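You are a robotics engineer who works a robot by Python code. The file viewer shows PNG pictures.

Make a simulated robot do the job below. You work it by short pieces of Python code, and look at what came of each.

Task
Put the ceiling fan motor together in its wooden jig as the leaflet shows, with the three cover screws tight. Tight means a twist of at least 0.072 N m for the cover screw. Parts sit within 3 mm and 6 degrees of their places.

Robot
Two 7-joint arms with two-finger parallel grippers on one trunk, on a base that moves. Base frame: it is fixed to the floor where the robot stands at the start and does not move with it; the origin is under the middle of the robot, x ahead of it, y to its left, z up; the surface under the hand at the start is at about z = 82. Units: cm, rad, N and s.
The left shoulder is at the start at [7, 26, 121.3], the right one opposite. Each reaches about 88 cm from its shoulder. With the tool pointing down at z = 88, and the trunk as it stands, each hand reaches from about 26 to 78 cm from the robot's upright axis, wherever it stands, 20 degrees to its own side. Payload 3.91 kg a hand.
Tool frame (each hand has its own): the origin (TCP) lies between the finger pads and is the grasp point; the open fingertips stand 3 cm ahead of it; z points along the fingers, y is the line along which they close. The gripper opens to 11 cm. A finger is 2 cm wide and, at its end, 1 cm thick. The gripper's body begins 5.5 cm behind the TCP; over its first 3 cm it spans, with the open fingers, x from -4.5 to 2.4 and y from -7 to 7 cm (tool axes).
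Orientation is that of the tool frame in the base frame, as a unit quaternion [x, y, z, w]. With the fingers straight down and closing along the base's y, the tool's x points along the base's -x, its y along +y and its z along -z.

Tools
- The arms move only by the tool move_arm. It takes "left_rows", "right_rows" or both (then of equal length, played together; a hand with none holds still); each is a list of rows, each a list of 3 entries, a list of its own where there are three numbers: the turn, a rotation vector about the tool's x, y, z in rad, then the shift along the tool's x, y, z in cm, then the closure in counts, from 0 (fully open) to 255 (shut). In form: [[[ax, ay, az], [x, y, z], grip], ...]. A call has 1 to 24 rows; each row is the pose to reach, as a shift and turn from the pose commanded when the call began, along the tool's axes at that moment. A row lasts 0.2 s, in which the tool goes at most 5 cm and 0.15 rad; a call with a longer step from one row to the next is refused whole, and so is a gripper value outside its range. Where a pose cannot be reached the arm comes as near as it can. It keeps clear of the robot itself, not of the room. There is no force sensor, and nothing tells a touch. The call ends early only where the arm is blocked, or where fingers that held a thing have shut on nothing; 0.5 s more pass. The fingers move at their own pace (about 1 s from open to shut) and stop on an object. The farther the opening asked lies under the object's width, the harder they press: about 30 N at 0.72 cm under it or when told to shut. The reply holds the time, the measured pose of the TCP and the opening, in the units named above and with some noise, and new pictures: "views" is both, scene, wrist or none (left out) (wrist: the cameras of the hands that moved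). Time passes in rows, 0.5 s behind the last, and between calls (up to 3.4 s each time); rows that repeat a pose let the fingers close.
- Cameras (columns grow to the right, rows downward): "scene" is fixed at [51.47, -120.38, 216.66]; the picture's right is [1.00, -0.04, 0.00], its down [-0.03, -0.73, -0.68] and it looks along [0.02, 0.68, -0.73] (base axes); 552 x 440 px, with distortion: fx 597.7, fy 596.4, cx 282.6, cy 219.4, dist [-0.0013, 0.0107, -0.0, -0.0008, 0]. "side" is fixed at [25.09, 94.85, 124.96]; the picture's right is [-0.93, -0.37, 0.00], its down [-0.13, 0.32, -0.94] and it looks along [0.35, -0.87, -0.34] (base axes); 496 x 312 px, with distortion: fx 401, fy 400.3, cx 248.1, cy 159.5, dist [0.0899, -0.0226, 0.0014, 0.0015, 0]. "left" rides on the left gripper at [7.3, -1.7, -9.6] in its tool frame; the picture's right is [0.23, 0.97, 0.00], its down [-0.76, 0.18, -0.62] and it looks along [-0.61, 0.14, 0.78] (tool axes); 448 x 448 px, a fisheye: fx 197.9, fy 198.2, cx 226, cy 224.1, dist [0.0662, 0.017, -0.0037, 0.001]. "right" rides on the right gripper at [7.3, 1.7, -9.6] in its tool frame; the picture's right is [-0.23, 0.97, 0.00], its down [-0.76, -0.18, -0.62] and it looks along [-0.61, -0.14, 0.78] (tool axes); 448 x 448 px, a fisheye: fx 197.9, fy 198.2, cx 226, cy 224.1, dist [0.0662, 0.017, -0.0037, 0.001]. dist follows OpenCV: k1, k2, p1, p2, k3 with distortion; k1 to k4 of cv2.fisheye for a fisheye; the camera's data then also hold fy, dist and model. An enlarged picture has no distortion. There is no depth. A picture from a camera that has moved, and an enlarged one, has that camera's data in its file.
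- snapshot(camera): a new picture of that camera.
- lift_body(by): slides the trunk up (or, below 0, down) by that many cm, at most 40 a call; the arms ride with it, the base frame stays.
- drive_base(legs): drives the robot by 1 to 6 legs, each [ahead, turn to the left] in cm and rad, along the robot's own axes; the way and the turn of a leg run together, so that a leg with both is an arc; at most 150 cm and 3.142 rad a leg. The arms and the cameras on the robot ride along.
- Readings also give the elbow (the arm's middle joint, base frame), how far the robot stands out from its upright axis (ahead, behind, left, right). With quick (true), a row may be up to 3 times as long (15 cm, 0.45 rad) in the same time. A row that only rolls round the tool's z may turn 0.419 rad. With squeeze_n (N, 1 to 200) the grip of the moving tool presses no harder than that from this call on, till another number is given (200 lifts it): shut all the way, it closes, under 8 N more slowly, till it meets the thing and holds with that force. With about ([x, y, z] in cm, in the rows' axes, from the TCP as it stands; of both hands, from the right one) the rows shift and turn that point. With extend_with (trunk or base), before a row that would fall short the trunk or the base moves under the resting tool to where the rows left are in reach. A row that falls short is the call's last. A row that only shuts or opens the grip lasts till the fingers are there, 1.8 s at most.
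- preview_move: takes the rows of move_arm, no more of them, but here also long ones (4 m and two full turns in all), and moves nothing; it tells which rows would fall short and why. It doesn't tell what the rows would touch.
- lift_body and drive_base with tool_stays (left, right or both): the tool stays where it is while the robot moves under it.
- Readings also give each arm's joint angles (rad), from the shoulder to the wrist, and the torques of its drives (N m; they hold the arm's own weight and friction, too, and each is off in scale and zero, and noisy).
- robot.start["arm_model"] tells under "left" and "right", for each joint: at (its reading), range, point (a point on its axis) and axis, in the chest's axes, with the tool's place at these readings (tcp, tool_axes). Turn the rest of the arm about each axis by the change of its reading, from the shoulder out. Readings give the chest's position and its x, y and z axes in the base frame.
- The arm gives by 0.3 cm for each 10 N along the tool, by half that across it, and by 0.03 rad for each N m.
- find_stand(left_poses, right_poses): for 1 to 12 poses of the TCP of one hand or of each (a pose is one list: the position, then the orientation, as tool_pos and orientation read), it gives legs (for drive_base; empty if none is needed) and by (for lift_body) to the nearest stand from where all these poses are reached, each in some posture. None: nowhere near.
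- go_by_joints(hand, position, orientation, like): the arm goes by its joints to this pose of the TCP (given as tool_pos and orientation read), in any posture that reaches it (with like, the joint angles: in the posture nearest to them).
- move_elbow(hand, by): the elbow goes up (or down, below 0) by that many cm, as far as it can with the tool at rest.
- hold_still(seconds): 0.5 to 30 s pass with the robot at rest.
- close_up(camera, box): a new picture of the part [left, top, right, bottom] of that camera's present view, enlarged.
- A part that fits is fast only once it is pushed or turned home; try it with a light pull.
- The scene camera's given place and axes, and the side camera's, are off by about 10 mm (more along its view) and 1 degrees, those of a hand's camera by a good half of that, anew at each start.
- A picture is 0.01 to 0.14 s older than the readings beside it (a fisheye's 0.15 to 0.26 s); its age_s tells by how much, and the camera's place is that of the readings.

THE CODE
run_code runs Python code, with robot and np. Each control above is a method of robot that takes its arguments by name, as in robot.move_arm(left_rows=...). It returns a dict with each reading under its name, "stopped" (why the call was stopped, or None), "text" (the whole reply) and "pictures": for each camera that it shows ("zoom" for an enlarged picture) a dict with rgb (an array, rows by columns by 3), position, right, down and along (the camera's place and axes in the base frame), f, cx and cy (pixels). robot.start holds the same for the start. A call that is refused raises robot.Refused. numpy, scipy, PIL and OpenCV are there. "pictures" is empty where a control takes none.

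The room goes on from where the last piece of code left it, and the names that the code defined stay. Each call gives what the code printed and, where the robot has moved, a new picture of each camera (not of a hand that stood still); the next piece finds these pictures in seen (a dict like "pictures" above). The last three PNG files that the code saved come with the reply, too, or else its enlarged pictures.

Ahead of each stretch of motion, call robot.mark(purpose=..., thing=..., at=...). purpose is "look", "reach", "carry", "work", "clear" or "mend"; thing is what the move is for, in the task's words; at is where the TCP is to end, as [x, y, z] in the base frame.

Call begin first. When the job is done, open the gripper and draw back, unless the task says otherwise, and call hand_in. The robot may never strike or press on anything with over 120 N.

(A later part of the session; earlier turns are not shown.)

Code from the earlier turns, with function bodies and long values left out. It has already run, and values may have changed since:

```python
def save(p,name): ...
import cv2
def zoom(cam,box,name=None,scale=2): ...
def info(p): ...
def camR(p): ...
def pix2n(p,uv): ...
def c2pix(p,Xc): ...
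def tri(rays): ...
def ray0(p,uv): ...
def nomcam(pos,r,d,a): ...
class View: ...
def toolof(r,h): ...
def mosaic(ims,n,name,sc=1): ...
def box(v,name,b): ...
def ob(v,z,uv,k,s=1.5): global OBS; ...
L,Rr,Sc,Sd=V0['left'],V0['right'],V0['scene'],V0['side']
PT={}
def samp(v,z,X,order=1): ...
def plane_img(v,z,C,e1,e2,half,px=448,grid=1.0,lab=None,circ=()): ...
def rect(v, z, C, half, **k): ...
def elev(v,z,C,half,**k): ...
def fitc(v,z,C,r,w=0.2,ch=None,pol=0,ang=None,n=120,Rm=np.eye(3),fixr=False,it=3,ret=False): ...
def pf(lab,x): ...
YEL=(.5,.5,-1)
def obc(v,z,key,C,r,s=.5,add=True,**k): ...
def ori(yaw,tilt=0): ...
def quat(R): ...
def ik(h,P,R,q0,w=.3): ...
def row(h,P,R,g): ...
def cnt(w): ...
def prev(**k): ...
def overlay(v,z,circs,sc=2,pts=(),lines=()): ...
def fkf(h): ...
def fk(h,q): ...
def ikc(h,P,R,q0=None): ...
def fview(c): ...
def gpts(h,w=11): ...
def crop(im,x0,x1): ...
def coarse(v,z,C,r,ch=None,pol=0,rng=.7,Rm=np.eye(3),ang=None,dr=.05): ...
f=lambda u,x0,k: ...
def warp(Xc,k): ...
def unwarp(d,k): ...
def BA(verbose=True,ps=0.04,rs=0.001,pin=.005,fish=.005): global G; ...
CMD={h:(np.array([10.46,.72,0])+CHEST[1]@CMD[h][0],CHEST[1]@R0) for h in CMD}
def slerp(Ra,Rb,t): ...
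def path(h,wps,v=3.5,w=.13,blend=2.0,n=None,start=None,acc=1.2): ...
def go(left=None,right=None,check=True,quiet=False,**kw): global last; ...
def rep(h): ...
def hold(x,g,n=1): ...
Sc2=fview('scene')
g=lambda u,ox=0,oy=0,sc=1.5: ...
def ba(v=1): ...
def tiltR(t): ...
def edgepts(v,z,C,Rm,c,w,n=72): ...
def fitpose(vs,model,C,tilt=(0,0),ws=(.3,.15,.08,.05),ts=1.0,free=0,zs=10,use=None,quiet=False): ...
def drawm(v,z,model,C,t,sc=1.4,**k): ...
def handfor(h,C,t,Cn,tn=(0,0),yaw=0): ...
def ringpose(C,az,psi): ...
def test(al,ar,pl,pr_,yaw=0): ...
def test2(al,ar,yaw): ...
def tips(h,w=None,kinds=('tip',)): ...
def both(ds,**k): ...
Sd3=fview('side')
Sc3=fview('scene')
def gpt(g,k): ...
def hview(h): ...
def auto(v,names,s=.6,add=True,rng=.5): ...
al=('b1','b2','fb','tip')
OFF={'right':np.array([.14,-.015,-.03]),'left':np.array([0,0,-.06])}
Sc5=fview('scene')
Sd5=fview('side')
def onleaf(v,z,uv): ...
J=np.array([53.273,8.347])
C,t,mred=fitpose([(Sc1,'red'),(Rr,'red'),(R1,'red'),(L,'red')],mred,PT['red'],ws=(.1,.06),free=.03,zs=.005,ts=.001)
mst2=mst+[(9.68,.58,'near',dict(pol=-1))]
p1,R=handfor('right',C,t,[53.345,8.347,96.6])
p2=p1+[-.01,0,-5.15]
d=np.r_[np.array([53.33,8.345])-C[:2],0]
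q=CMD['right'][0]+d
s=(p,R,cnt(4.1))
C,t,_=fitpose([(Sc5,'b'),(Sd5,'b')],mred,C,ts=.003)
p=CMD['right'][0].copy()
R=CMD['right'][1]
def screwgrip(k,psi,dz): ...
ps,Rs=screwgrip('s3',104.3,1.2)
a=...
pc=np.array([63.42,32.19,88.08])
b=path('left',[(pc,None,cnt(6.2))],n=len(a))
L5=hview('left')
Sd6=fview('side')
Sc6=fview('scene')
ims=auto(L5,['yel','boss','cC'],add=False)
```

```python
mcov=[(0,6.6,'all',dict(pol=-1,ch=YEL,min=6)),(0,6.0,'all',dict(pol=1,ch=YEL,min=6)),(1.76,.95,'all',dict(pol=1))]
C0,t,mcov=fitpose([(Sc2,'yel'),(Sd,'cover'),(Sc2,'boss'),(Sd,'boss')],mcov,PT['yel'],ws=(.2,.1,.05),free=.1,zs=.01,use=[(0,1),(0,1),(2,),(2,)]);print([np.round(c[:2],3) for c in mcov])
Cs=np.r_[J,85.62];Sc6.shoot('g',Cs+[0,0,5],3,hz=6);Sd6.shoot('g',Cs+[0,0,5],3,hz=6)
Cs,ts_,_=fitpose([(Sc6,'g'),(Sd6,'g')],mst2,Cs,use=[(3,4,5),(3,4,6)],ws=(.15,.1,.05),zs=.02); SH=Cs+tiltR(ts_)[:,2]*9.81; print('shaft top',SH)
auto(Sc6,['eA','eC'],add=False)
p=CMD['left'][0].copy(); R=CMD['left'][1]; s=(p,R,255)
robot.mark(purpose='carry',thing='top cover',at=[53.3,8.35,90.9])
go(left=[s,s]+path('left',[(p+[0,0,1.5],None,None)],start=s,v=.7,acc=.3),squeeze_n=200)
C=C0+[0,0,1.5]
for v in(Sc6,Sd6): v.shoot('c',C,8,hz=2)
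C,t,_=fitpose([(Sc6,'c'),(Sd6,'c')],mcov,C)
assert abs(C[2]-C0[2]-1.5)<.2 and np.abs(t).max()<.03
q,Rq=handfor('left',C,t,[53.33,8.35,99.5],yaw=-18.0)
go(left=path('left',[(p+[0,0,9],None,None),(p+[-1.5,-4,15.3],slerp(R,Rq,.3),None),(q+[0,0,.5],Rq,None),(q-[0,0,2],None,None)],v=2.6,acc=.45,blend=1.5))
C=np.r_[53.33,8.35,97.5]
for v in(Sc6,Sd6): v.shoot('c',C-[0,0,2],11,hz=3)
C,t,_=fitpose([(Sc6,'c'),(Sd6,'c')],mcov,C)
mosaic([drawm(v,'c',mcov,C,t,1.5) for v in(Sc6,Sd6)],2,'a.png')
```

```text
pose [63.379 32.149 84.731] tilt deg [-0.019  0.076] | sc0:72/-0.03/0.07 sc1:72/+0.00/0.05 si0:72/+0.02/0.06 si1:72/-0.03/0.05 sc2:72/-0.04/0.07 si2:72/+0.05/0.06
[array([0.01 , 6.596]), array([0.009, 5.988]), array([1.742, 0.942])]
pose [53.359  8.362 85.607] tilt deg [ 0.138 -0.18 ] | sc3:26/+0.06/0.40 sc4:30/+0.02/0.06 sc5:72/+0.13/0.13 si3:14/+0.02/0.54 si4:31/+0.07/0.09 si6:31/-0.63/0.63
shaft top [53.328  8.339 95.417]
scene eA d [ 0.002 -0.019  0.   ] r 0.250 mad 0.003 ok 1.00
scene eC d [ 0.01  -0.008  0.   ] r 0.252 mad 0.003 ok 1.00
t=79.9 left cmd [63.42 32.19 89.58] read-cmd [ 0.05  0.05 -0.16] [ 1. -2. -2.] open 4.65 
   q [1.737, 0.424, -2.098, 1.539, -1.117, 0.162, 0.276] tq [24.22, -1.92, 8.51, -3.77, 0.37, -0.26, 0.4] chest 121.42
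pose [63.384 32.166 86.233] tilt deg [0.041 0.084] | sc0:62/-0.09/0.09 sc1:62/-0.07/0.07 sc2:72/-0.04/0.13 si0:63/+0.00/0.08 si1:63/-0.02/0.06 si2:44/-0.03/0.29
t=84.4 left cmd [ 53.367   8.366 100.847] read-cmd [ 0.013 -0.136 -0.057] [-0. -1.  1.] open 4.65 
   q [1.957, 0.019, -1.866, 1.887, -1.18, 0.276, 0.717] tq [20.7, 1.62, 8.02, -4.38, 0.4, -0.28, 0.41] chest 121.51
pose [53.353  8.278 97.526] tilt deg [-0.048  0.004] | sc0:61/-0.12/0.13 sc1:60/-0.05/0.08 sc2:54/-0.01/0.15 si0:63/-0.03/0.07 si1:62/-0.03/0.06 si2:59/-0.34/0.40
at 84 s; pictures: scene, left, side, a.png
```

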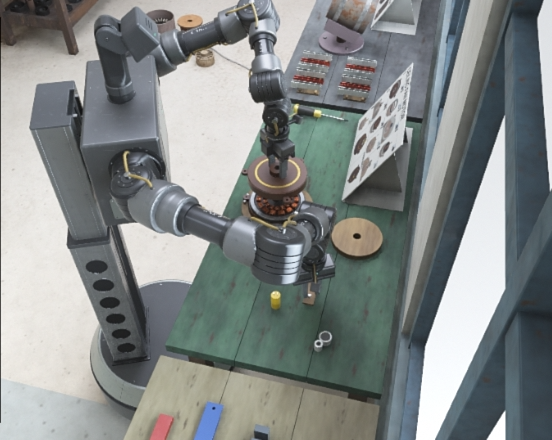

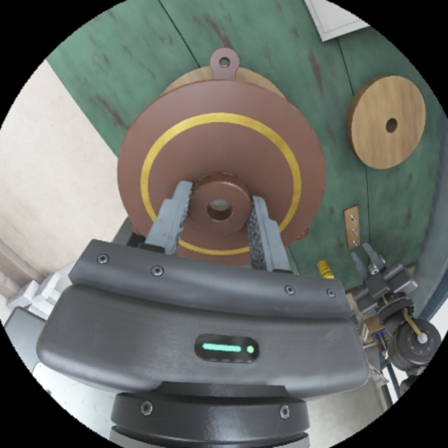

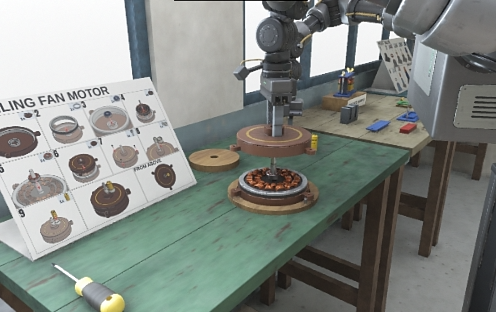

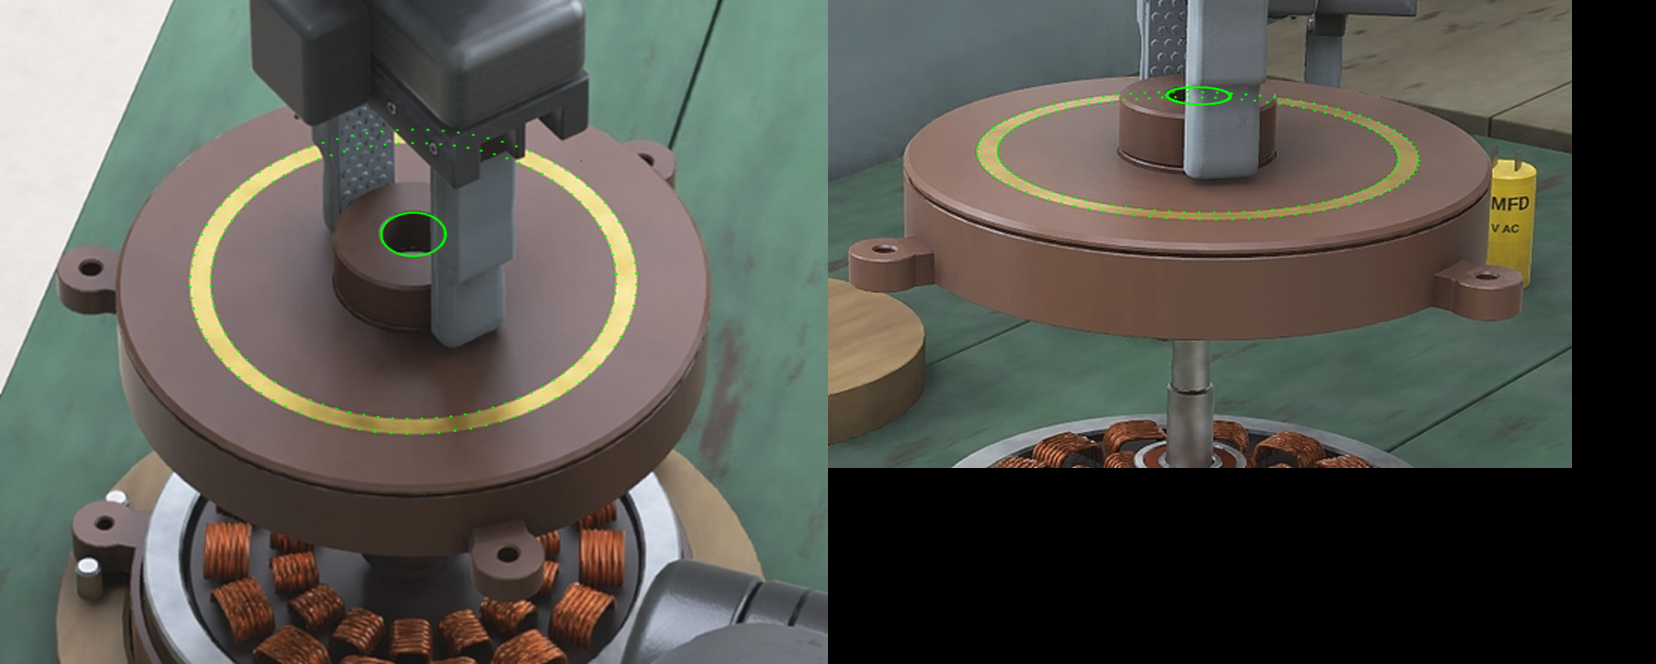

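```python
p1,R=handfor('left',C,t,[53.33,8.345,97.0]);p2=p1+[-.05,0,-7.9]
go(left=path('left',[(p1,R,None),(p2,R,None)],v=1.2,acc=.3,blend=.1))
C=np.r_[J,89.1]
def covmeas(C):
    for v in(Sc6,Sd6): v.shoot('c',C-[0,0,1],8,hz=2)
    C,t,_=fitpose([(Sc6,'c'),(Sd6,'c')],mcov,C); ims=[]; Lh=hview('left')
    for v,n in[(Sc6,'eA'),(Sc6,'eB'),(Sd6,'eA'),(Sd6,'eC'),(Lh,'eC')]:
        X=np.r_[PT[n][:2],C[2]-1.8]; v.shoot(n,X-[0,0,.7],1.5,hz=1.6)
        X=coarse(v,n,X,.385,None,1,rng=.3,dr=.03); x=fitc(v,n,X,.385,w=.05,pol=1,fixr=True); d=x[0][:2]-C[:2]; e=PT[n][:2]-J
        print(v.cam,n,'d',x[0][:2]-PT[n][:2],'mad %.3f'%x[2],'R %.3f'%np.linalg.norm(d),'dyaw',np.degrees(np.arctan2(e[0]*d[1]-e[1]*d[0],e@d)))
        ims.append(overlay(v,n,[(x[0],.385),(PT[n],.32)],1.1))
    mosaic(ims,3,'a.png'); return C,t,Lh
C,t,Lh=covmeas(C)
```

```text
t=86.9 left cmd [53.294  8.429 92.421] read-cmd [-0.014  0.001 -0.181] [-1. -1.  1.] open 4.65 
   q [1.801, -0.014, -1.977, 1.85, -1.117, 0.108, 0.695] tq [21.48, 0.42, 8.26, -2.82, 0.46, -0.24, 0.36] chest 121.45
pose [53.254  8.365 89.096] tilt deg [-0.066  0.015] | sc0:60/-0.07/0.07 sc1:60/-0.02/0.06 sc2:43/-0.02/0.06 si0:65/-0.03/0.06 si1:64/-0.03/0.06 si2:52/+0.04/0.23
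scene eA d [-0.016 -0.029] mad 0.006 R 10.000 dyaw 0.25624688201785495
scene eB d [0.009 0.033] mad 0.009 R 9.995 dyaw 0.17179445199440388
side eA d [0.002 0.015] mad 0.007 R 9.995 dyaw -0.011760317840323727
side eC d [-0.095  0.322] mad 0.021 R 10.136 dyaw 1.5296321661202315
left eC d [0.007 0.092] mad 0.002 R 10.045 dyaw 0.19698292617900645
at 87 s; pictures: scene, left, side, a.png
```

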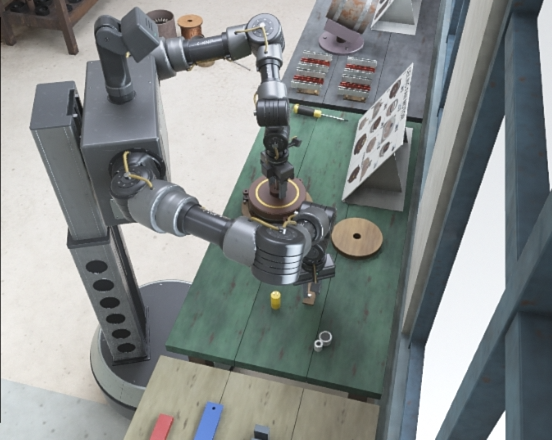

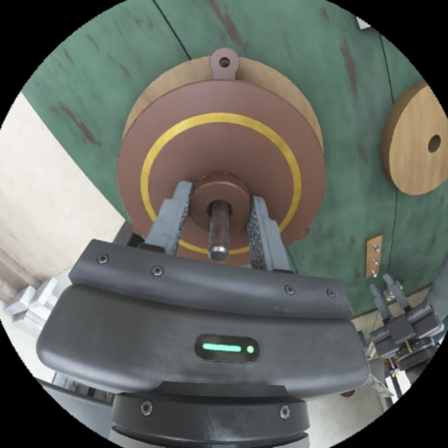

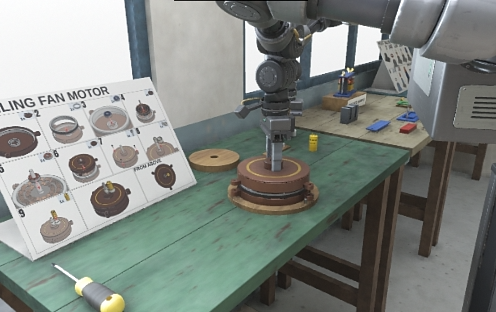

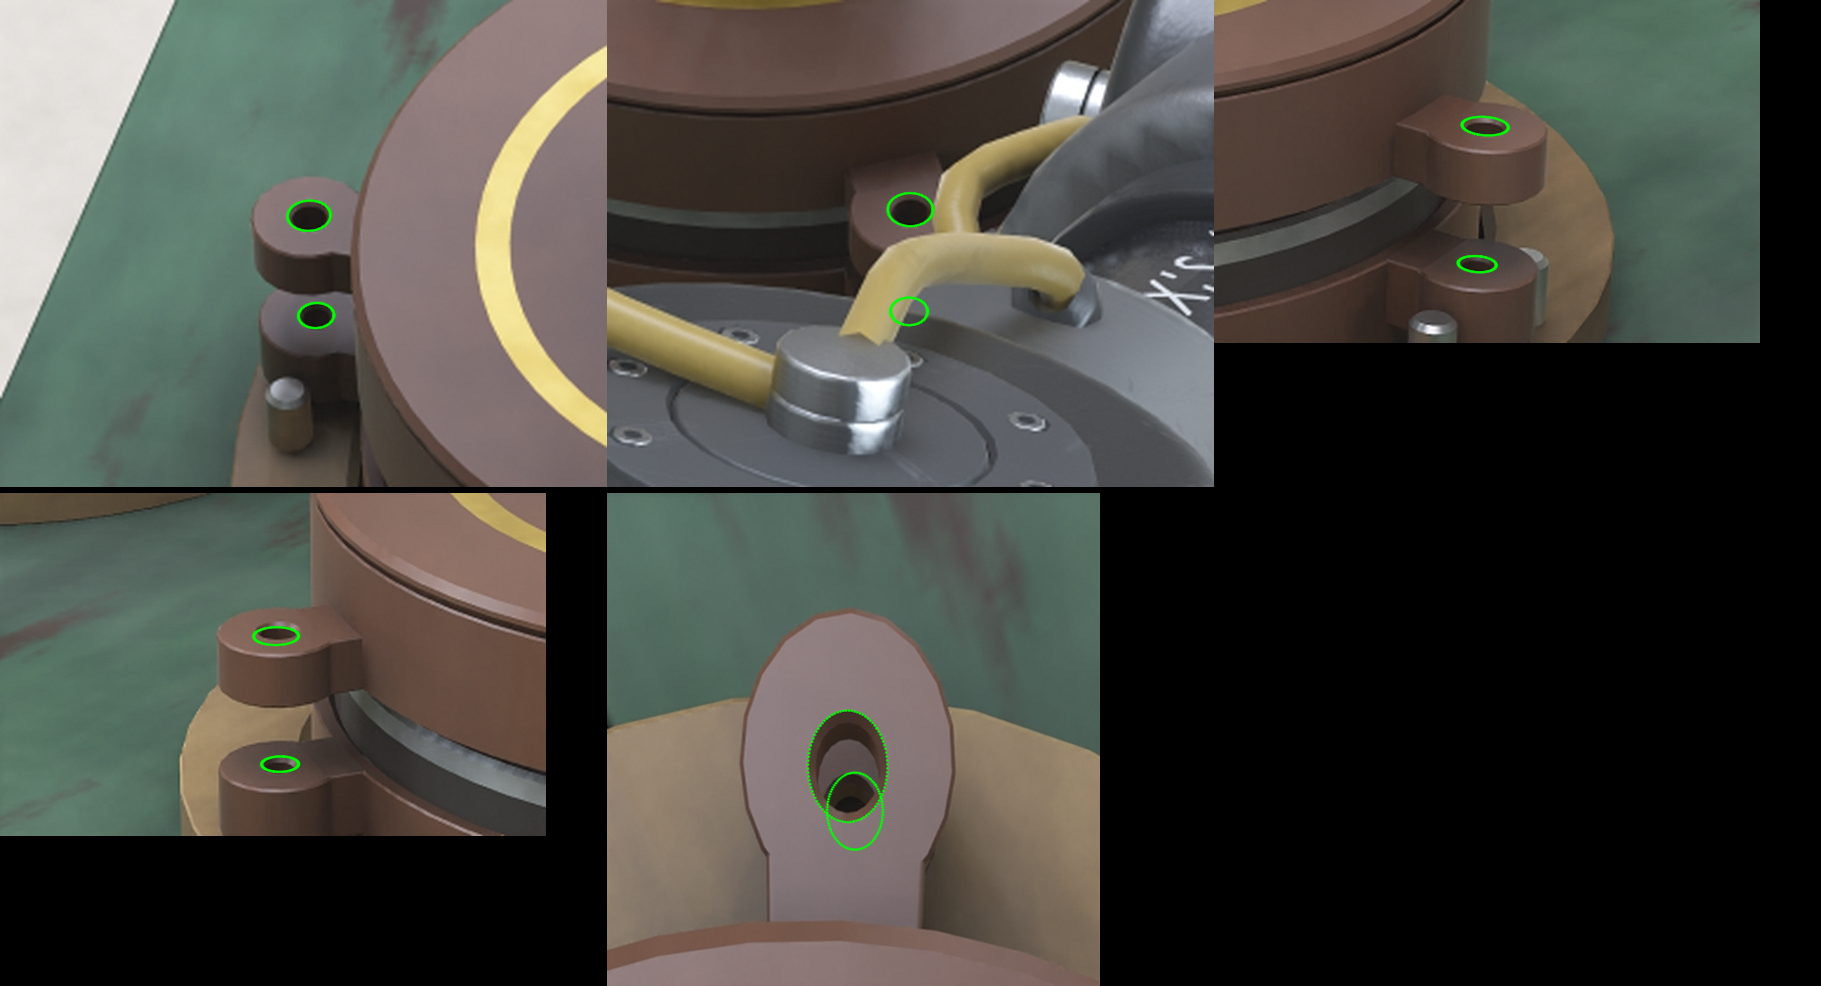

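```python
p1,R=handfor('left',C,t,[53.28,8.348,88.85],yaw=-.1);p2=p1-[0,0,1.35]
go(left=path('left',[(p1,R,None),(p2,R,None)],v=.3,acc=.2,blend=.05))
C,t,Lh=covmeas(np.r_[J,87.6])
Lh.shoot('h',PT['eC']+[0,0,.5],.5,hz=.5); save(cv2.resize(Lh.z['h']['rgb'],None,fx=1.5,fy=1.5,interpolation=cv2.INTER_CUBIC),'b.png')
```

```text
t=88.6 left cmd [53.319  8.408 90.825] read-cmd [0.011 0.012 0.025] [ 0. -2.  3.] open 4.65 
   q [1.768, -0.021, -1.997, 1.831, -1.108, 0.08, 0.681] tq [20.71, 1.74, 7.75, -2.87, 0.43, -0.25, 0.37] chest 121.47
pose [53.337  8.42  87.548] tilt deg [-0.019  0.075] | sc0:60/-0.06/0.06 sc1:60/-0.02/0.06 sc2:37/+0.03/0.08 si0:66/-0.01/0.03 si1:64/-0.03/0.04 si2:48/+0.10/0.34
scene eA d [0.071 0.031] mad 0.005 R 9.998 dyaw 0.22369498693703002
scene eB d [ 0.306 -0.2  ] mad 0.018 R 10.328 dyaw 0.9268909615121216
side eA d [0.078 0.059] mad 0.008 R 9.998 dyaw 0.05318574394474768
side eC d [0.045 0.157] mad 0.004 R 10.020 dyaw 0.41860035670450263
left eC d [0.035 0.073] mad 0.003 R 9.954 dyaw 0.12028153994992265
at 89 s; pictures: scene, left, side, a.png, b.png
```

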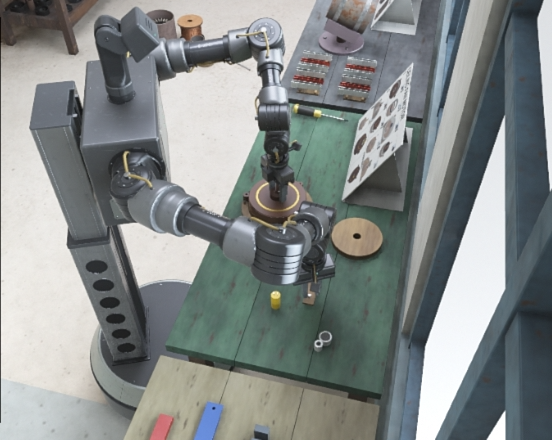

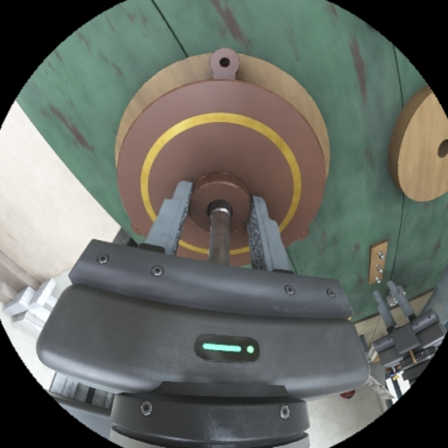

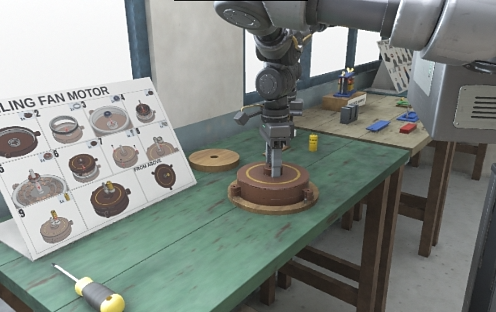

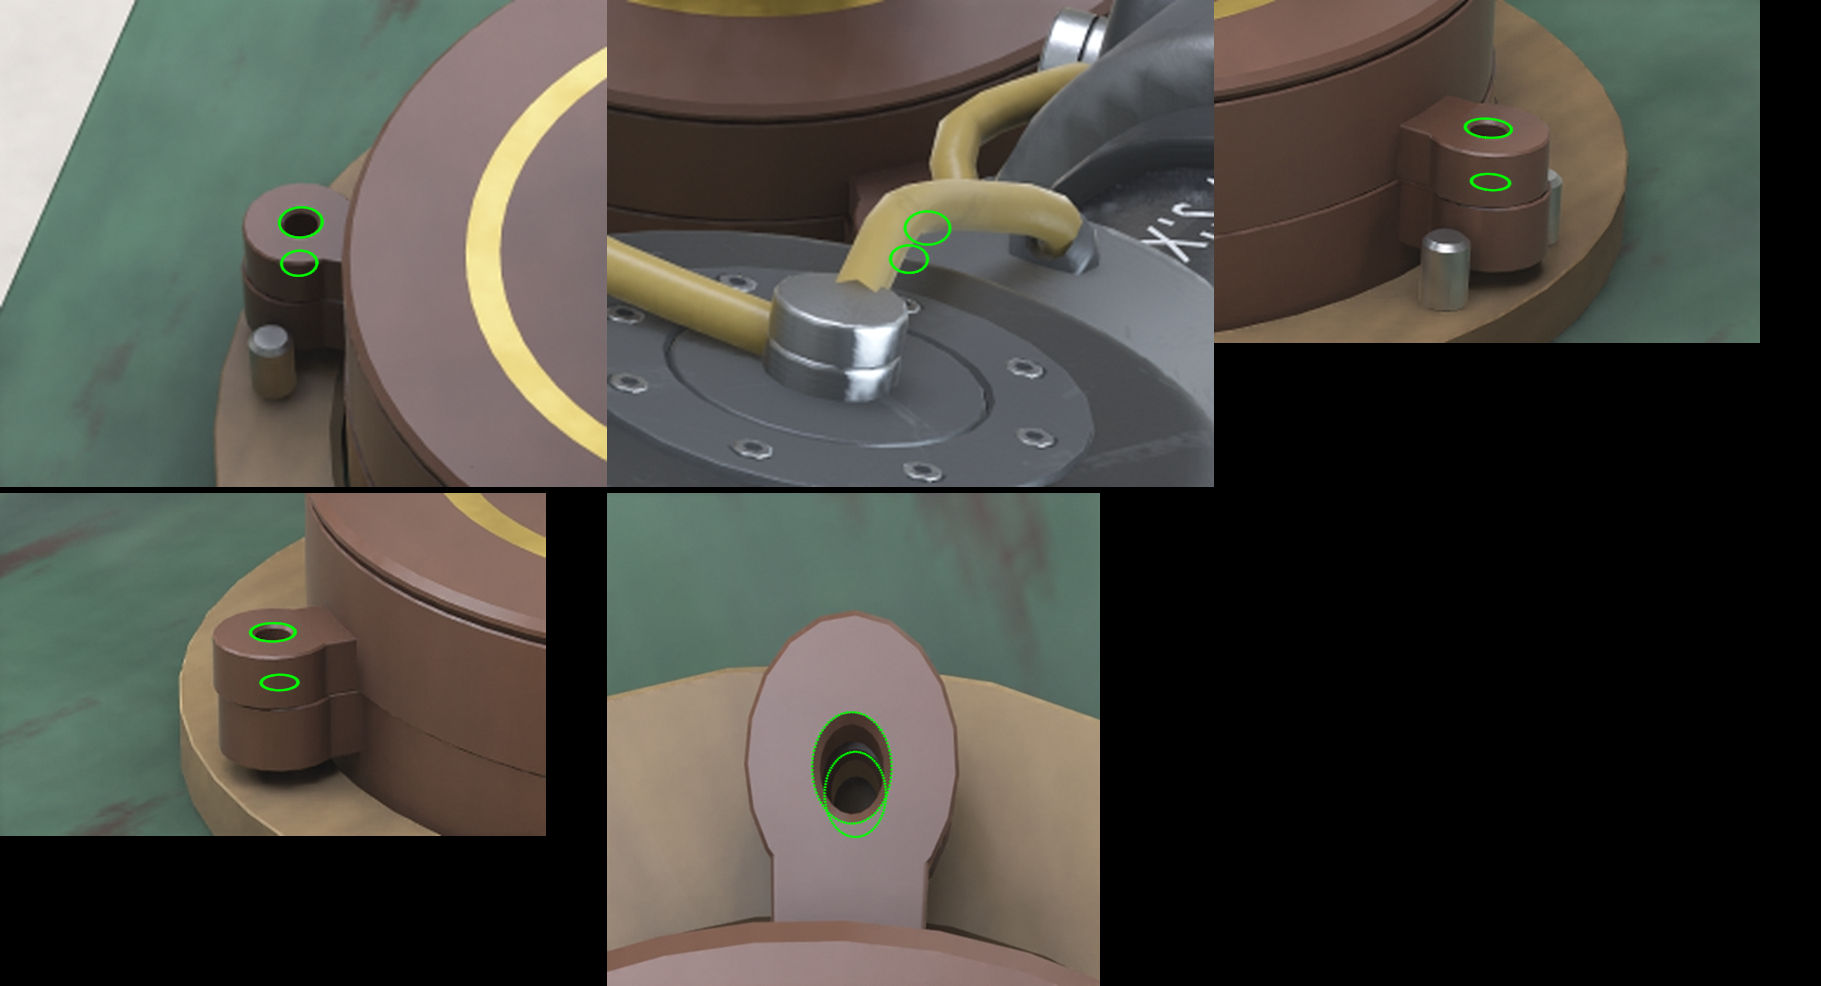

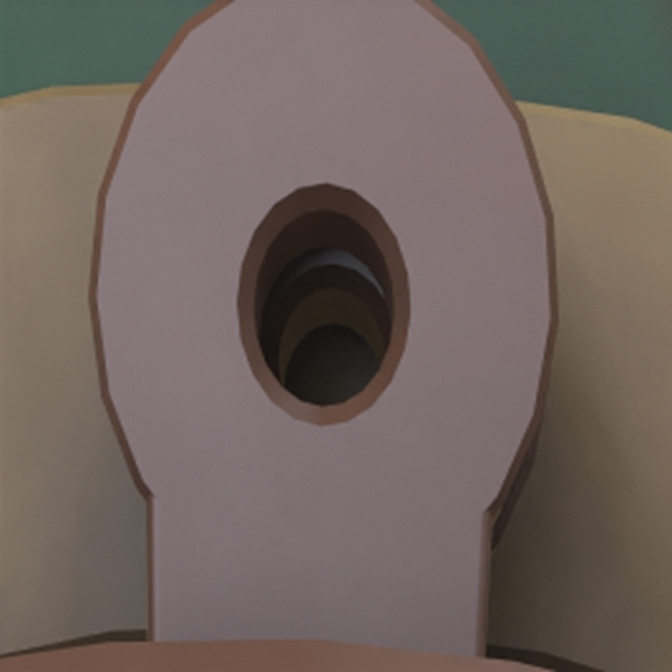

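```python
robot.mark(purpose='work',thing='top cover',at=(CMD['left'][0]+[-.06,-.07,0]).tolist())
p1,R=handfor('left',C,(0,0),[53.268,8.345,C[2]+.06],yaw=-.15)
go(left=path('left',[(p1,R,None)],n=2))
C,t,Lh=covmeas(np.r_[J,87.55])
Lh.shoot('h',PT['eC']+[0,0,.5],.5,hz=.5); save(cv2.resize(Lh.z['h']['rgb'],None,fx=1.5,fy=1.5,interpolation=cv2.INTER_CUBIC),'b.png')
```

```text
t=89.3 left cmd [53.249  8.333 90.885] read-cmd [ 0.151  0.027 -0.155] [ 2. -2. -3.] open 4.65 
   q [1.77, -0.023, -1.997, 1.833, -1.108, 0.082, 0.675] tq [21.84, -0.61, 8.17, -2.85, 0.5, -0.05, 0.38] chest 121.46
pose [53.264  8.317 87.558] tilt deg [0.009 0.097] | sc0:60/-0.06/0.06 sc1:60/-0.03/0.05 sc2:41/-0.01/0.08 si0:66/-0.02/0.04 si1:64/-0.03/0.05 si2:49/-0.00/0.32
scene eA d [0.021 0.028] mad 0.007 R 10.003 dyaw -0.3659488517036114
scene eB d [ 0.336 -0.233] mad 0.017 R 10.288 dyaw 1.5829745625799252
side eA d [0.041 0.029] mad 0.005 R 9.984 dyaw -0.4008221686305342
side eC d [0.032 0.18 ] mad 0.010 R 10.151 dyaw 0.6884901484426972
left eC d [ 0.035 -0.054] mad 0.002 R 9.990 dyaw -0.27267170905200944
at 89 s; pictures: scene, side, a.png, b.png
```

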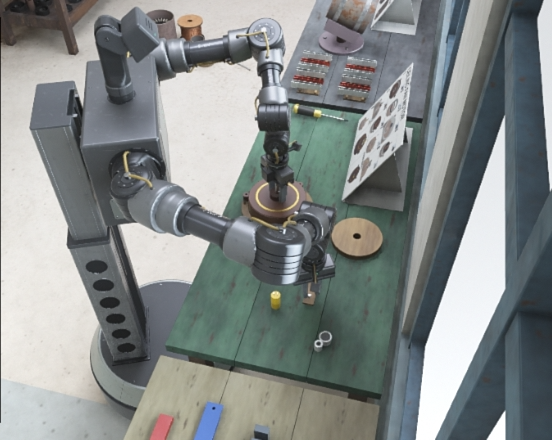

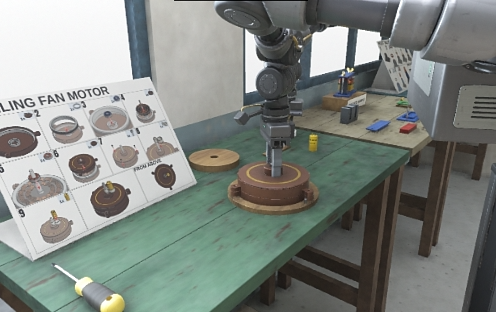

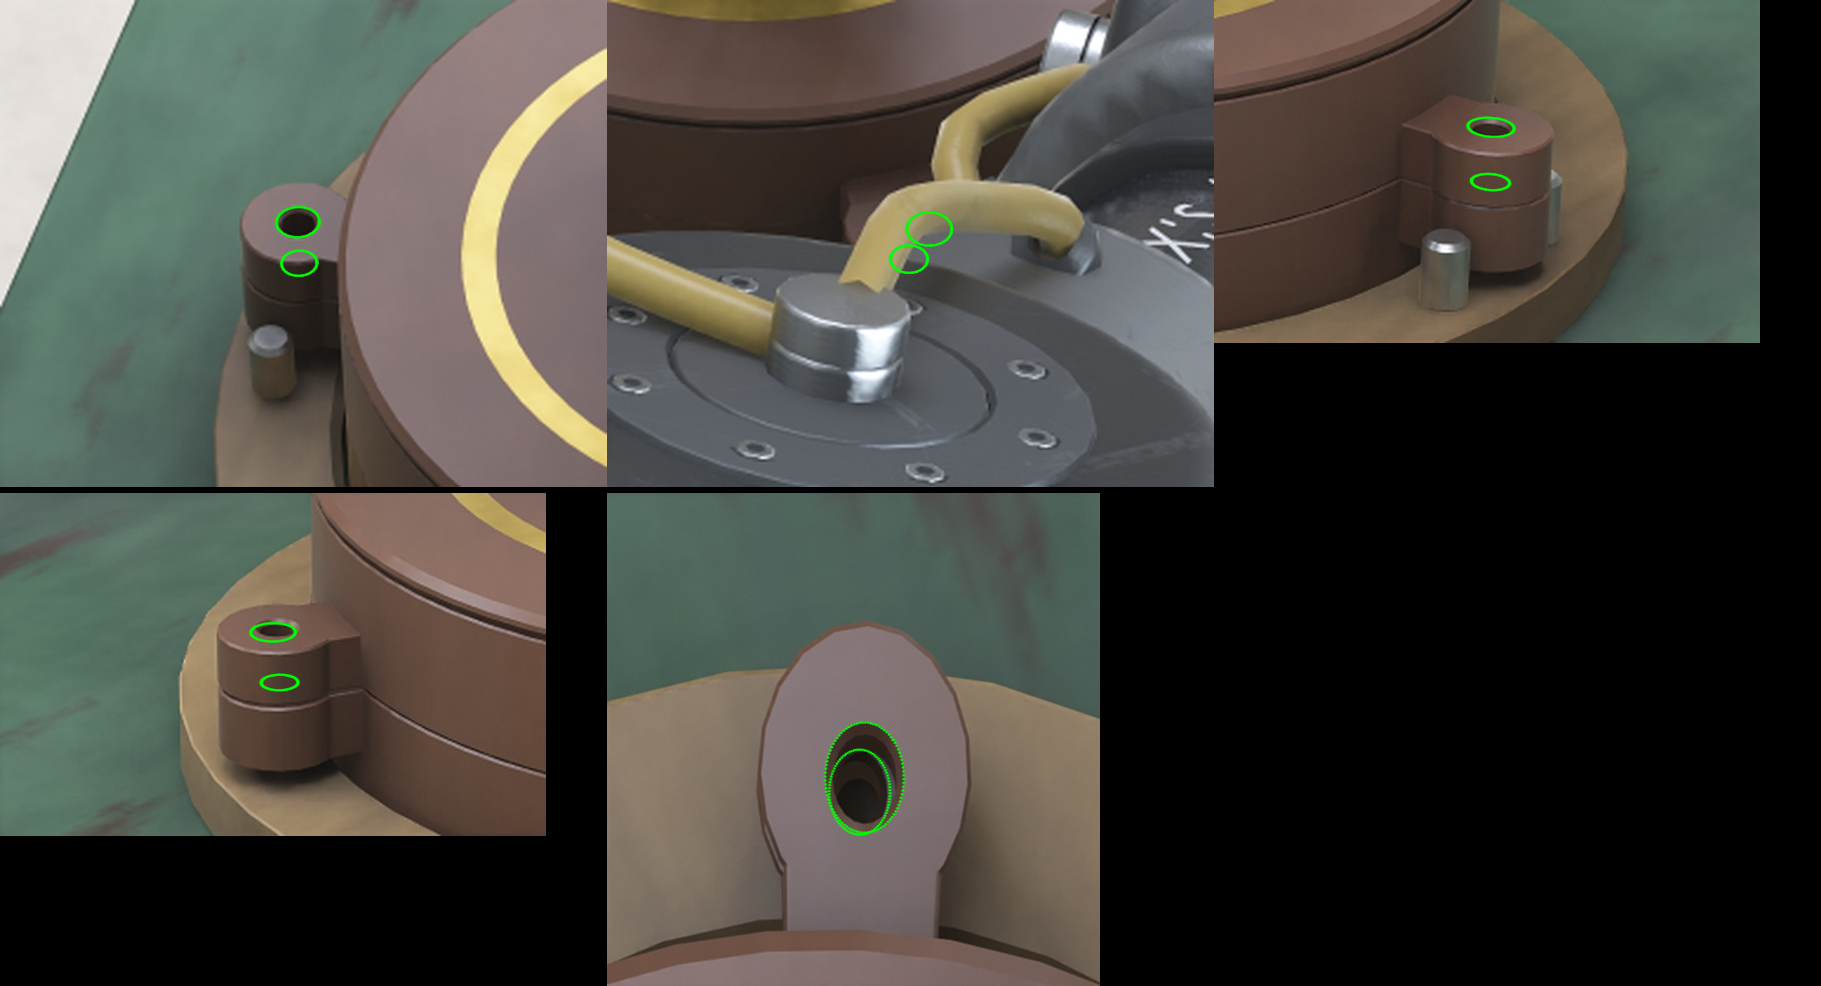

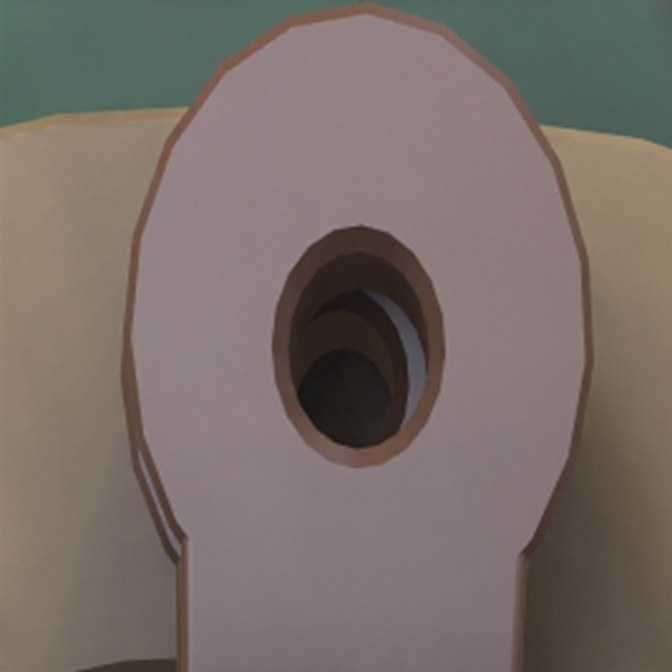

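```python
p1,R=handfor('left',C,(0,0),C+[.0,.02,0],yaw=.3)
go(left=path('left',[(p1,R,None)],n=2))
C,t,Lh=covmeas(np.r_[J,87.55])
Lh.shoot('h',PT['eC']+[0,0,.5],.5,hz=.5); mosaic([Lh.z['h']['rgb'],Sd6.z['eA']['rgb'],Sc6.z['eA']['rgb']],3,'a.png')
```

```text
t=89.8 left cmd [53.249  8.353 90.885] read-cmd [ 0.131  0.017 -0.165] [ 0. -2. -2.] open 4.65 
   q [1.768, -0.023, -1.995, 1.833, -1.11, 0.08, 0.682] tq [19.82, -0.44, 8.02, -2.08, 0.62, 0.04, 0.4] chest 121.46
pose [53.242  8.319 87.547] tilt deg [-0.001  0.067] | sc0:60/-0.05/0.06 sc1:60/-0.01/0.05 sc2:43/-0.01/0.08 si0:66/-0.01/0.05 si1:64/-0.02/0.04 si2:52/+0.07/0.31
scene eA d [-0.017 -0.045] mad 0.007 R 9.998 dyaw 0.07474904515387837
scene eB d [ 0.297 -0.257] mad 0.019 R 10.309 dyaw 1.4523346187749346
side eA d [-0.006 -0.022] mad 0.006 R 9.993 dyaw -0.07064567164561635
side eC d [-0.069  0.278] mad 0.019 R 10.164 dyaw 1.3811131364476374
left eC d [-0.002 -0.001] mad 0.001 R 10.014 dyaw -0.007192341652251886
at 90 s; pictures: scene, side, a.png
```

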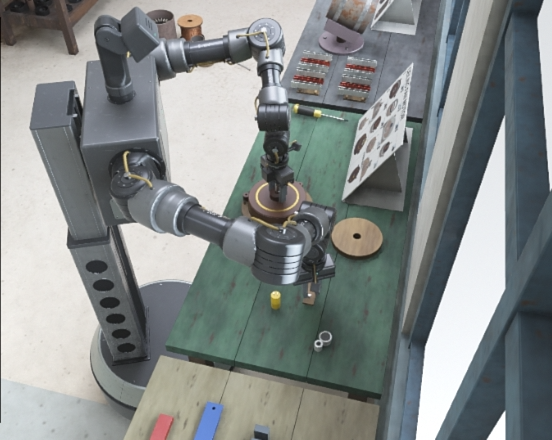

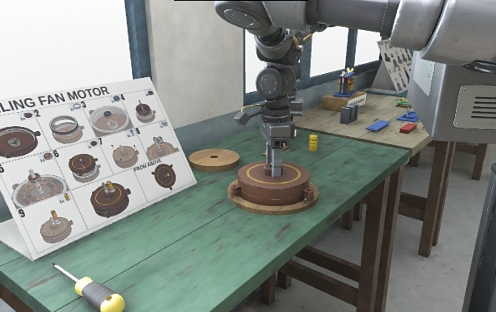

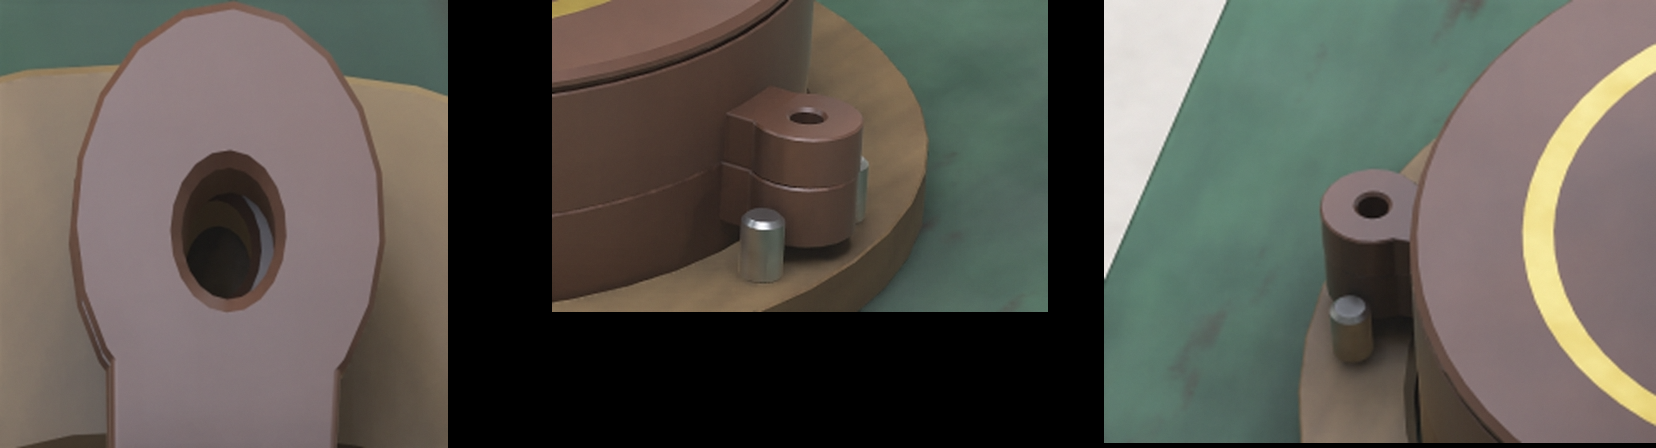

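```python
ims=[]
for v,n in[(Sd6,'eA'),(Sd6,'eC'),(Sc6,'eA')]:
    v.shoot(n,PT[n],1.3,hz=1.2); ims.append(elev(v,n,PT[n],2,px=600,grid=.5))
for v,z,n in[(Sd3,'ring','eA'),(Sd3,'ring','eC'),(Sc3,'eA','eA')]:
    ims.append(elev(v,z,PT[n],2,px=600,grid=.5))
mosaic(ims,3,'a.png')
Lh.shoot('h',PT['eC']+[0,0,.5],.9,hz=.5)
xc=fitc(Lh,'h',PT['eC']+[0,0,1.01],.385,w=.07,pol=1); pf('cover',xc)
mosaic([np.clip(rect(Lh,'h',xc[0]-[0,0,dz],1.3,px=600,grid=.25,circ=cc).astype(float)*1.6,0,255).astype(np.uint8) for dz,cc in[(0,[.385]),(1.01,[.32,.25])]],2,'b.png')
```

```text
cover [60.407 15.316 85.748] r 0.384 mad 0.002 ok 1.00
at 90 s; pictures: a.png, b.png
```

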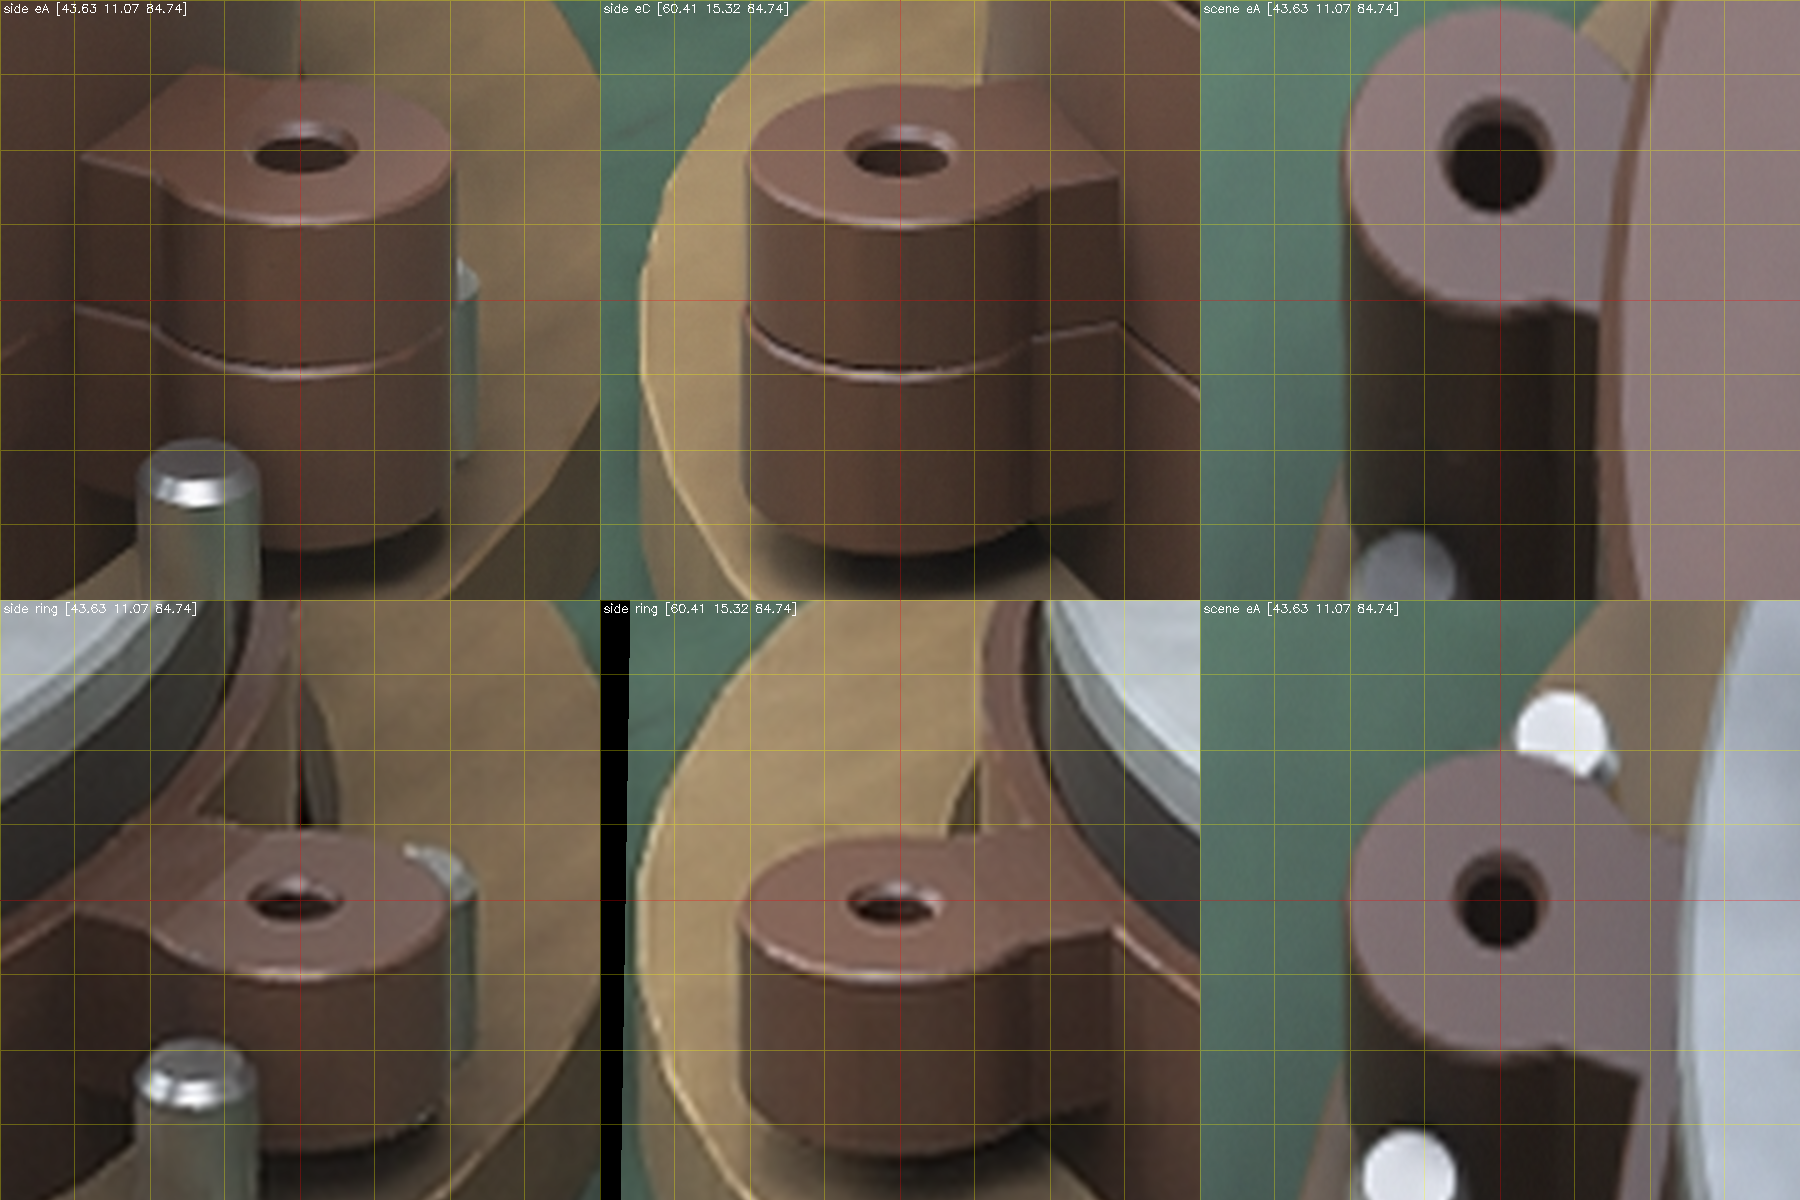

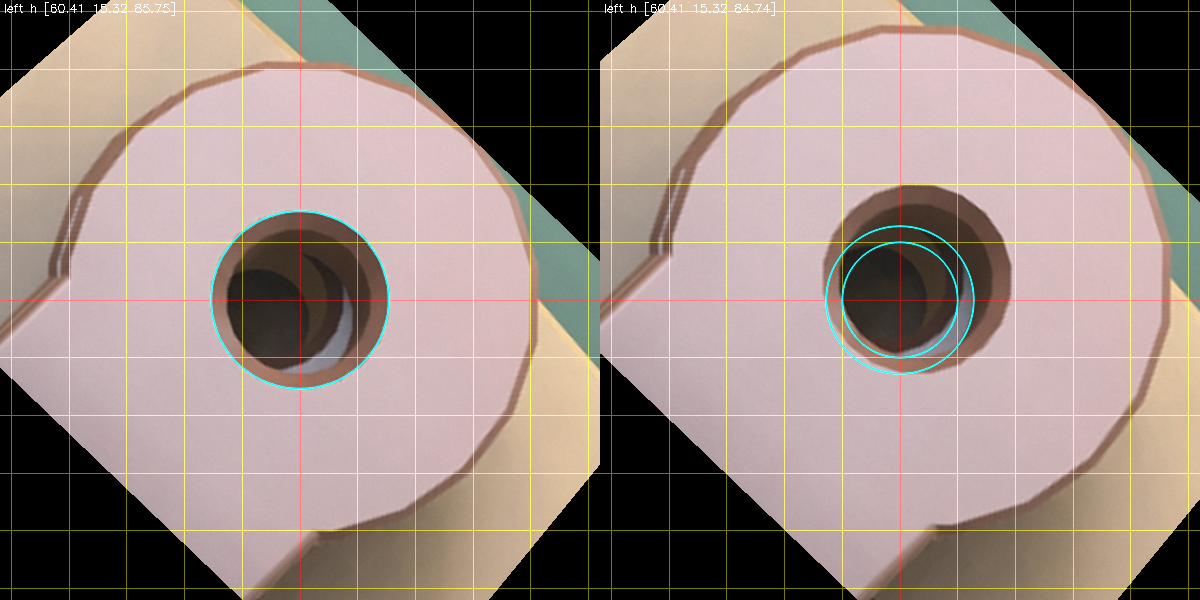

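```python
def holeoff(Lh,n,zc,name='h'):
    Lh.shoot(name,PT[n]+[0,0,.5],.9,hz=.5)
    X=coarse(Lh,name,np.r_[PT[n][:2],zc],.385,None,1,rng=.25,dr=.03); xc=fitc(Lh,name,X,.385,w=.05,pol=1); pf('cover',xc)
    return np.clip(rect(Lh,name,np.r_[xc[0][:2],PT[n][2]],.75,px=600,grid=.125,circ=[.32]).astype(float)*1.6,0,255).astype(np.uint8)
go(left=path('left',[(CMD['left'][0]+[0,0,.2],None,None)],n=2))
C,t,Lh=covmeas(np.r_[J,87.65])
Sd6.shoot('eC',PT['eC'],1.3,hz=1.2)
mosaic([holeoff(Lh,'eC',C[2]-1.8),elev(Sd6,'eC',PT['eC'],2,px=600,grid=.5),elev(Sd6,'eA',PT['eA'],2,px=600,grid=.5)],3,'a.png')
```

```text
t=90.3 left cmd [53.249  8.353 91.085] read-cmd [-0.029 -0.033 -0.195] [2. 0. 0.] open 4.65 
   q [1.77, -0.023, -1.993, 1.831, -1.112, 0.084, 0.682] tq [21.7, -0.07, 8.45, -2.62, 0.37, -0.06, 0.4] chest 121.46
pose [53.276  8.302 87.657] tilt deg [0.012 0.144] | sc0:60/-0.05/0.05 sc1:60/-0.00/0.05 sc2:41/-0.01/0.08 si0:66/-0.01/0.05 si1:64/-0.03/0.05 si2:52/+0.06/0.41
scene eA d [ 0.005 -0.053] mad 0.007 R 10.011 dyaw 0.041366912094990285
scene eB d [ 0.341 -0.295] mad 0.020 R 10.332 dyaw 1.4750241633230738
side eA d [ 0.036 -0.08 ] mad 0.004 R 9.975 dyaw 0.1461782628271314
side eC d [-0.004  0.229] mad 0.016 R 10.163 dyaw 1.1297546089544919
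left eC d [-0.024  0.032] mad 0.001 R 10.009 dyaw 0.42181937519128104
cover [60.386 15.345 85.857] r 0.386 mad 0.001 ok 1.00
at 90 s; pictures: scene, side, a.png
```

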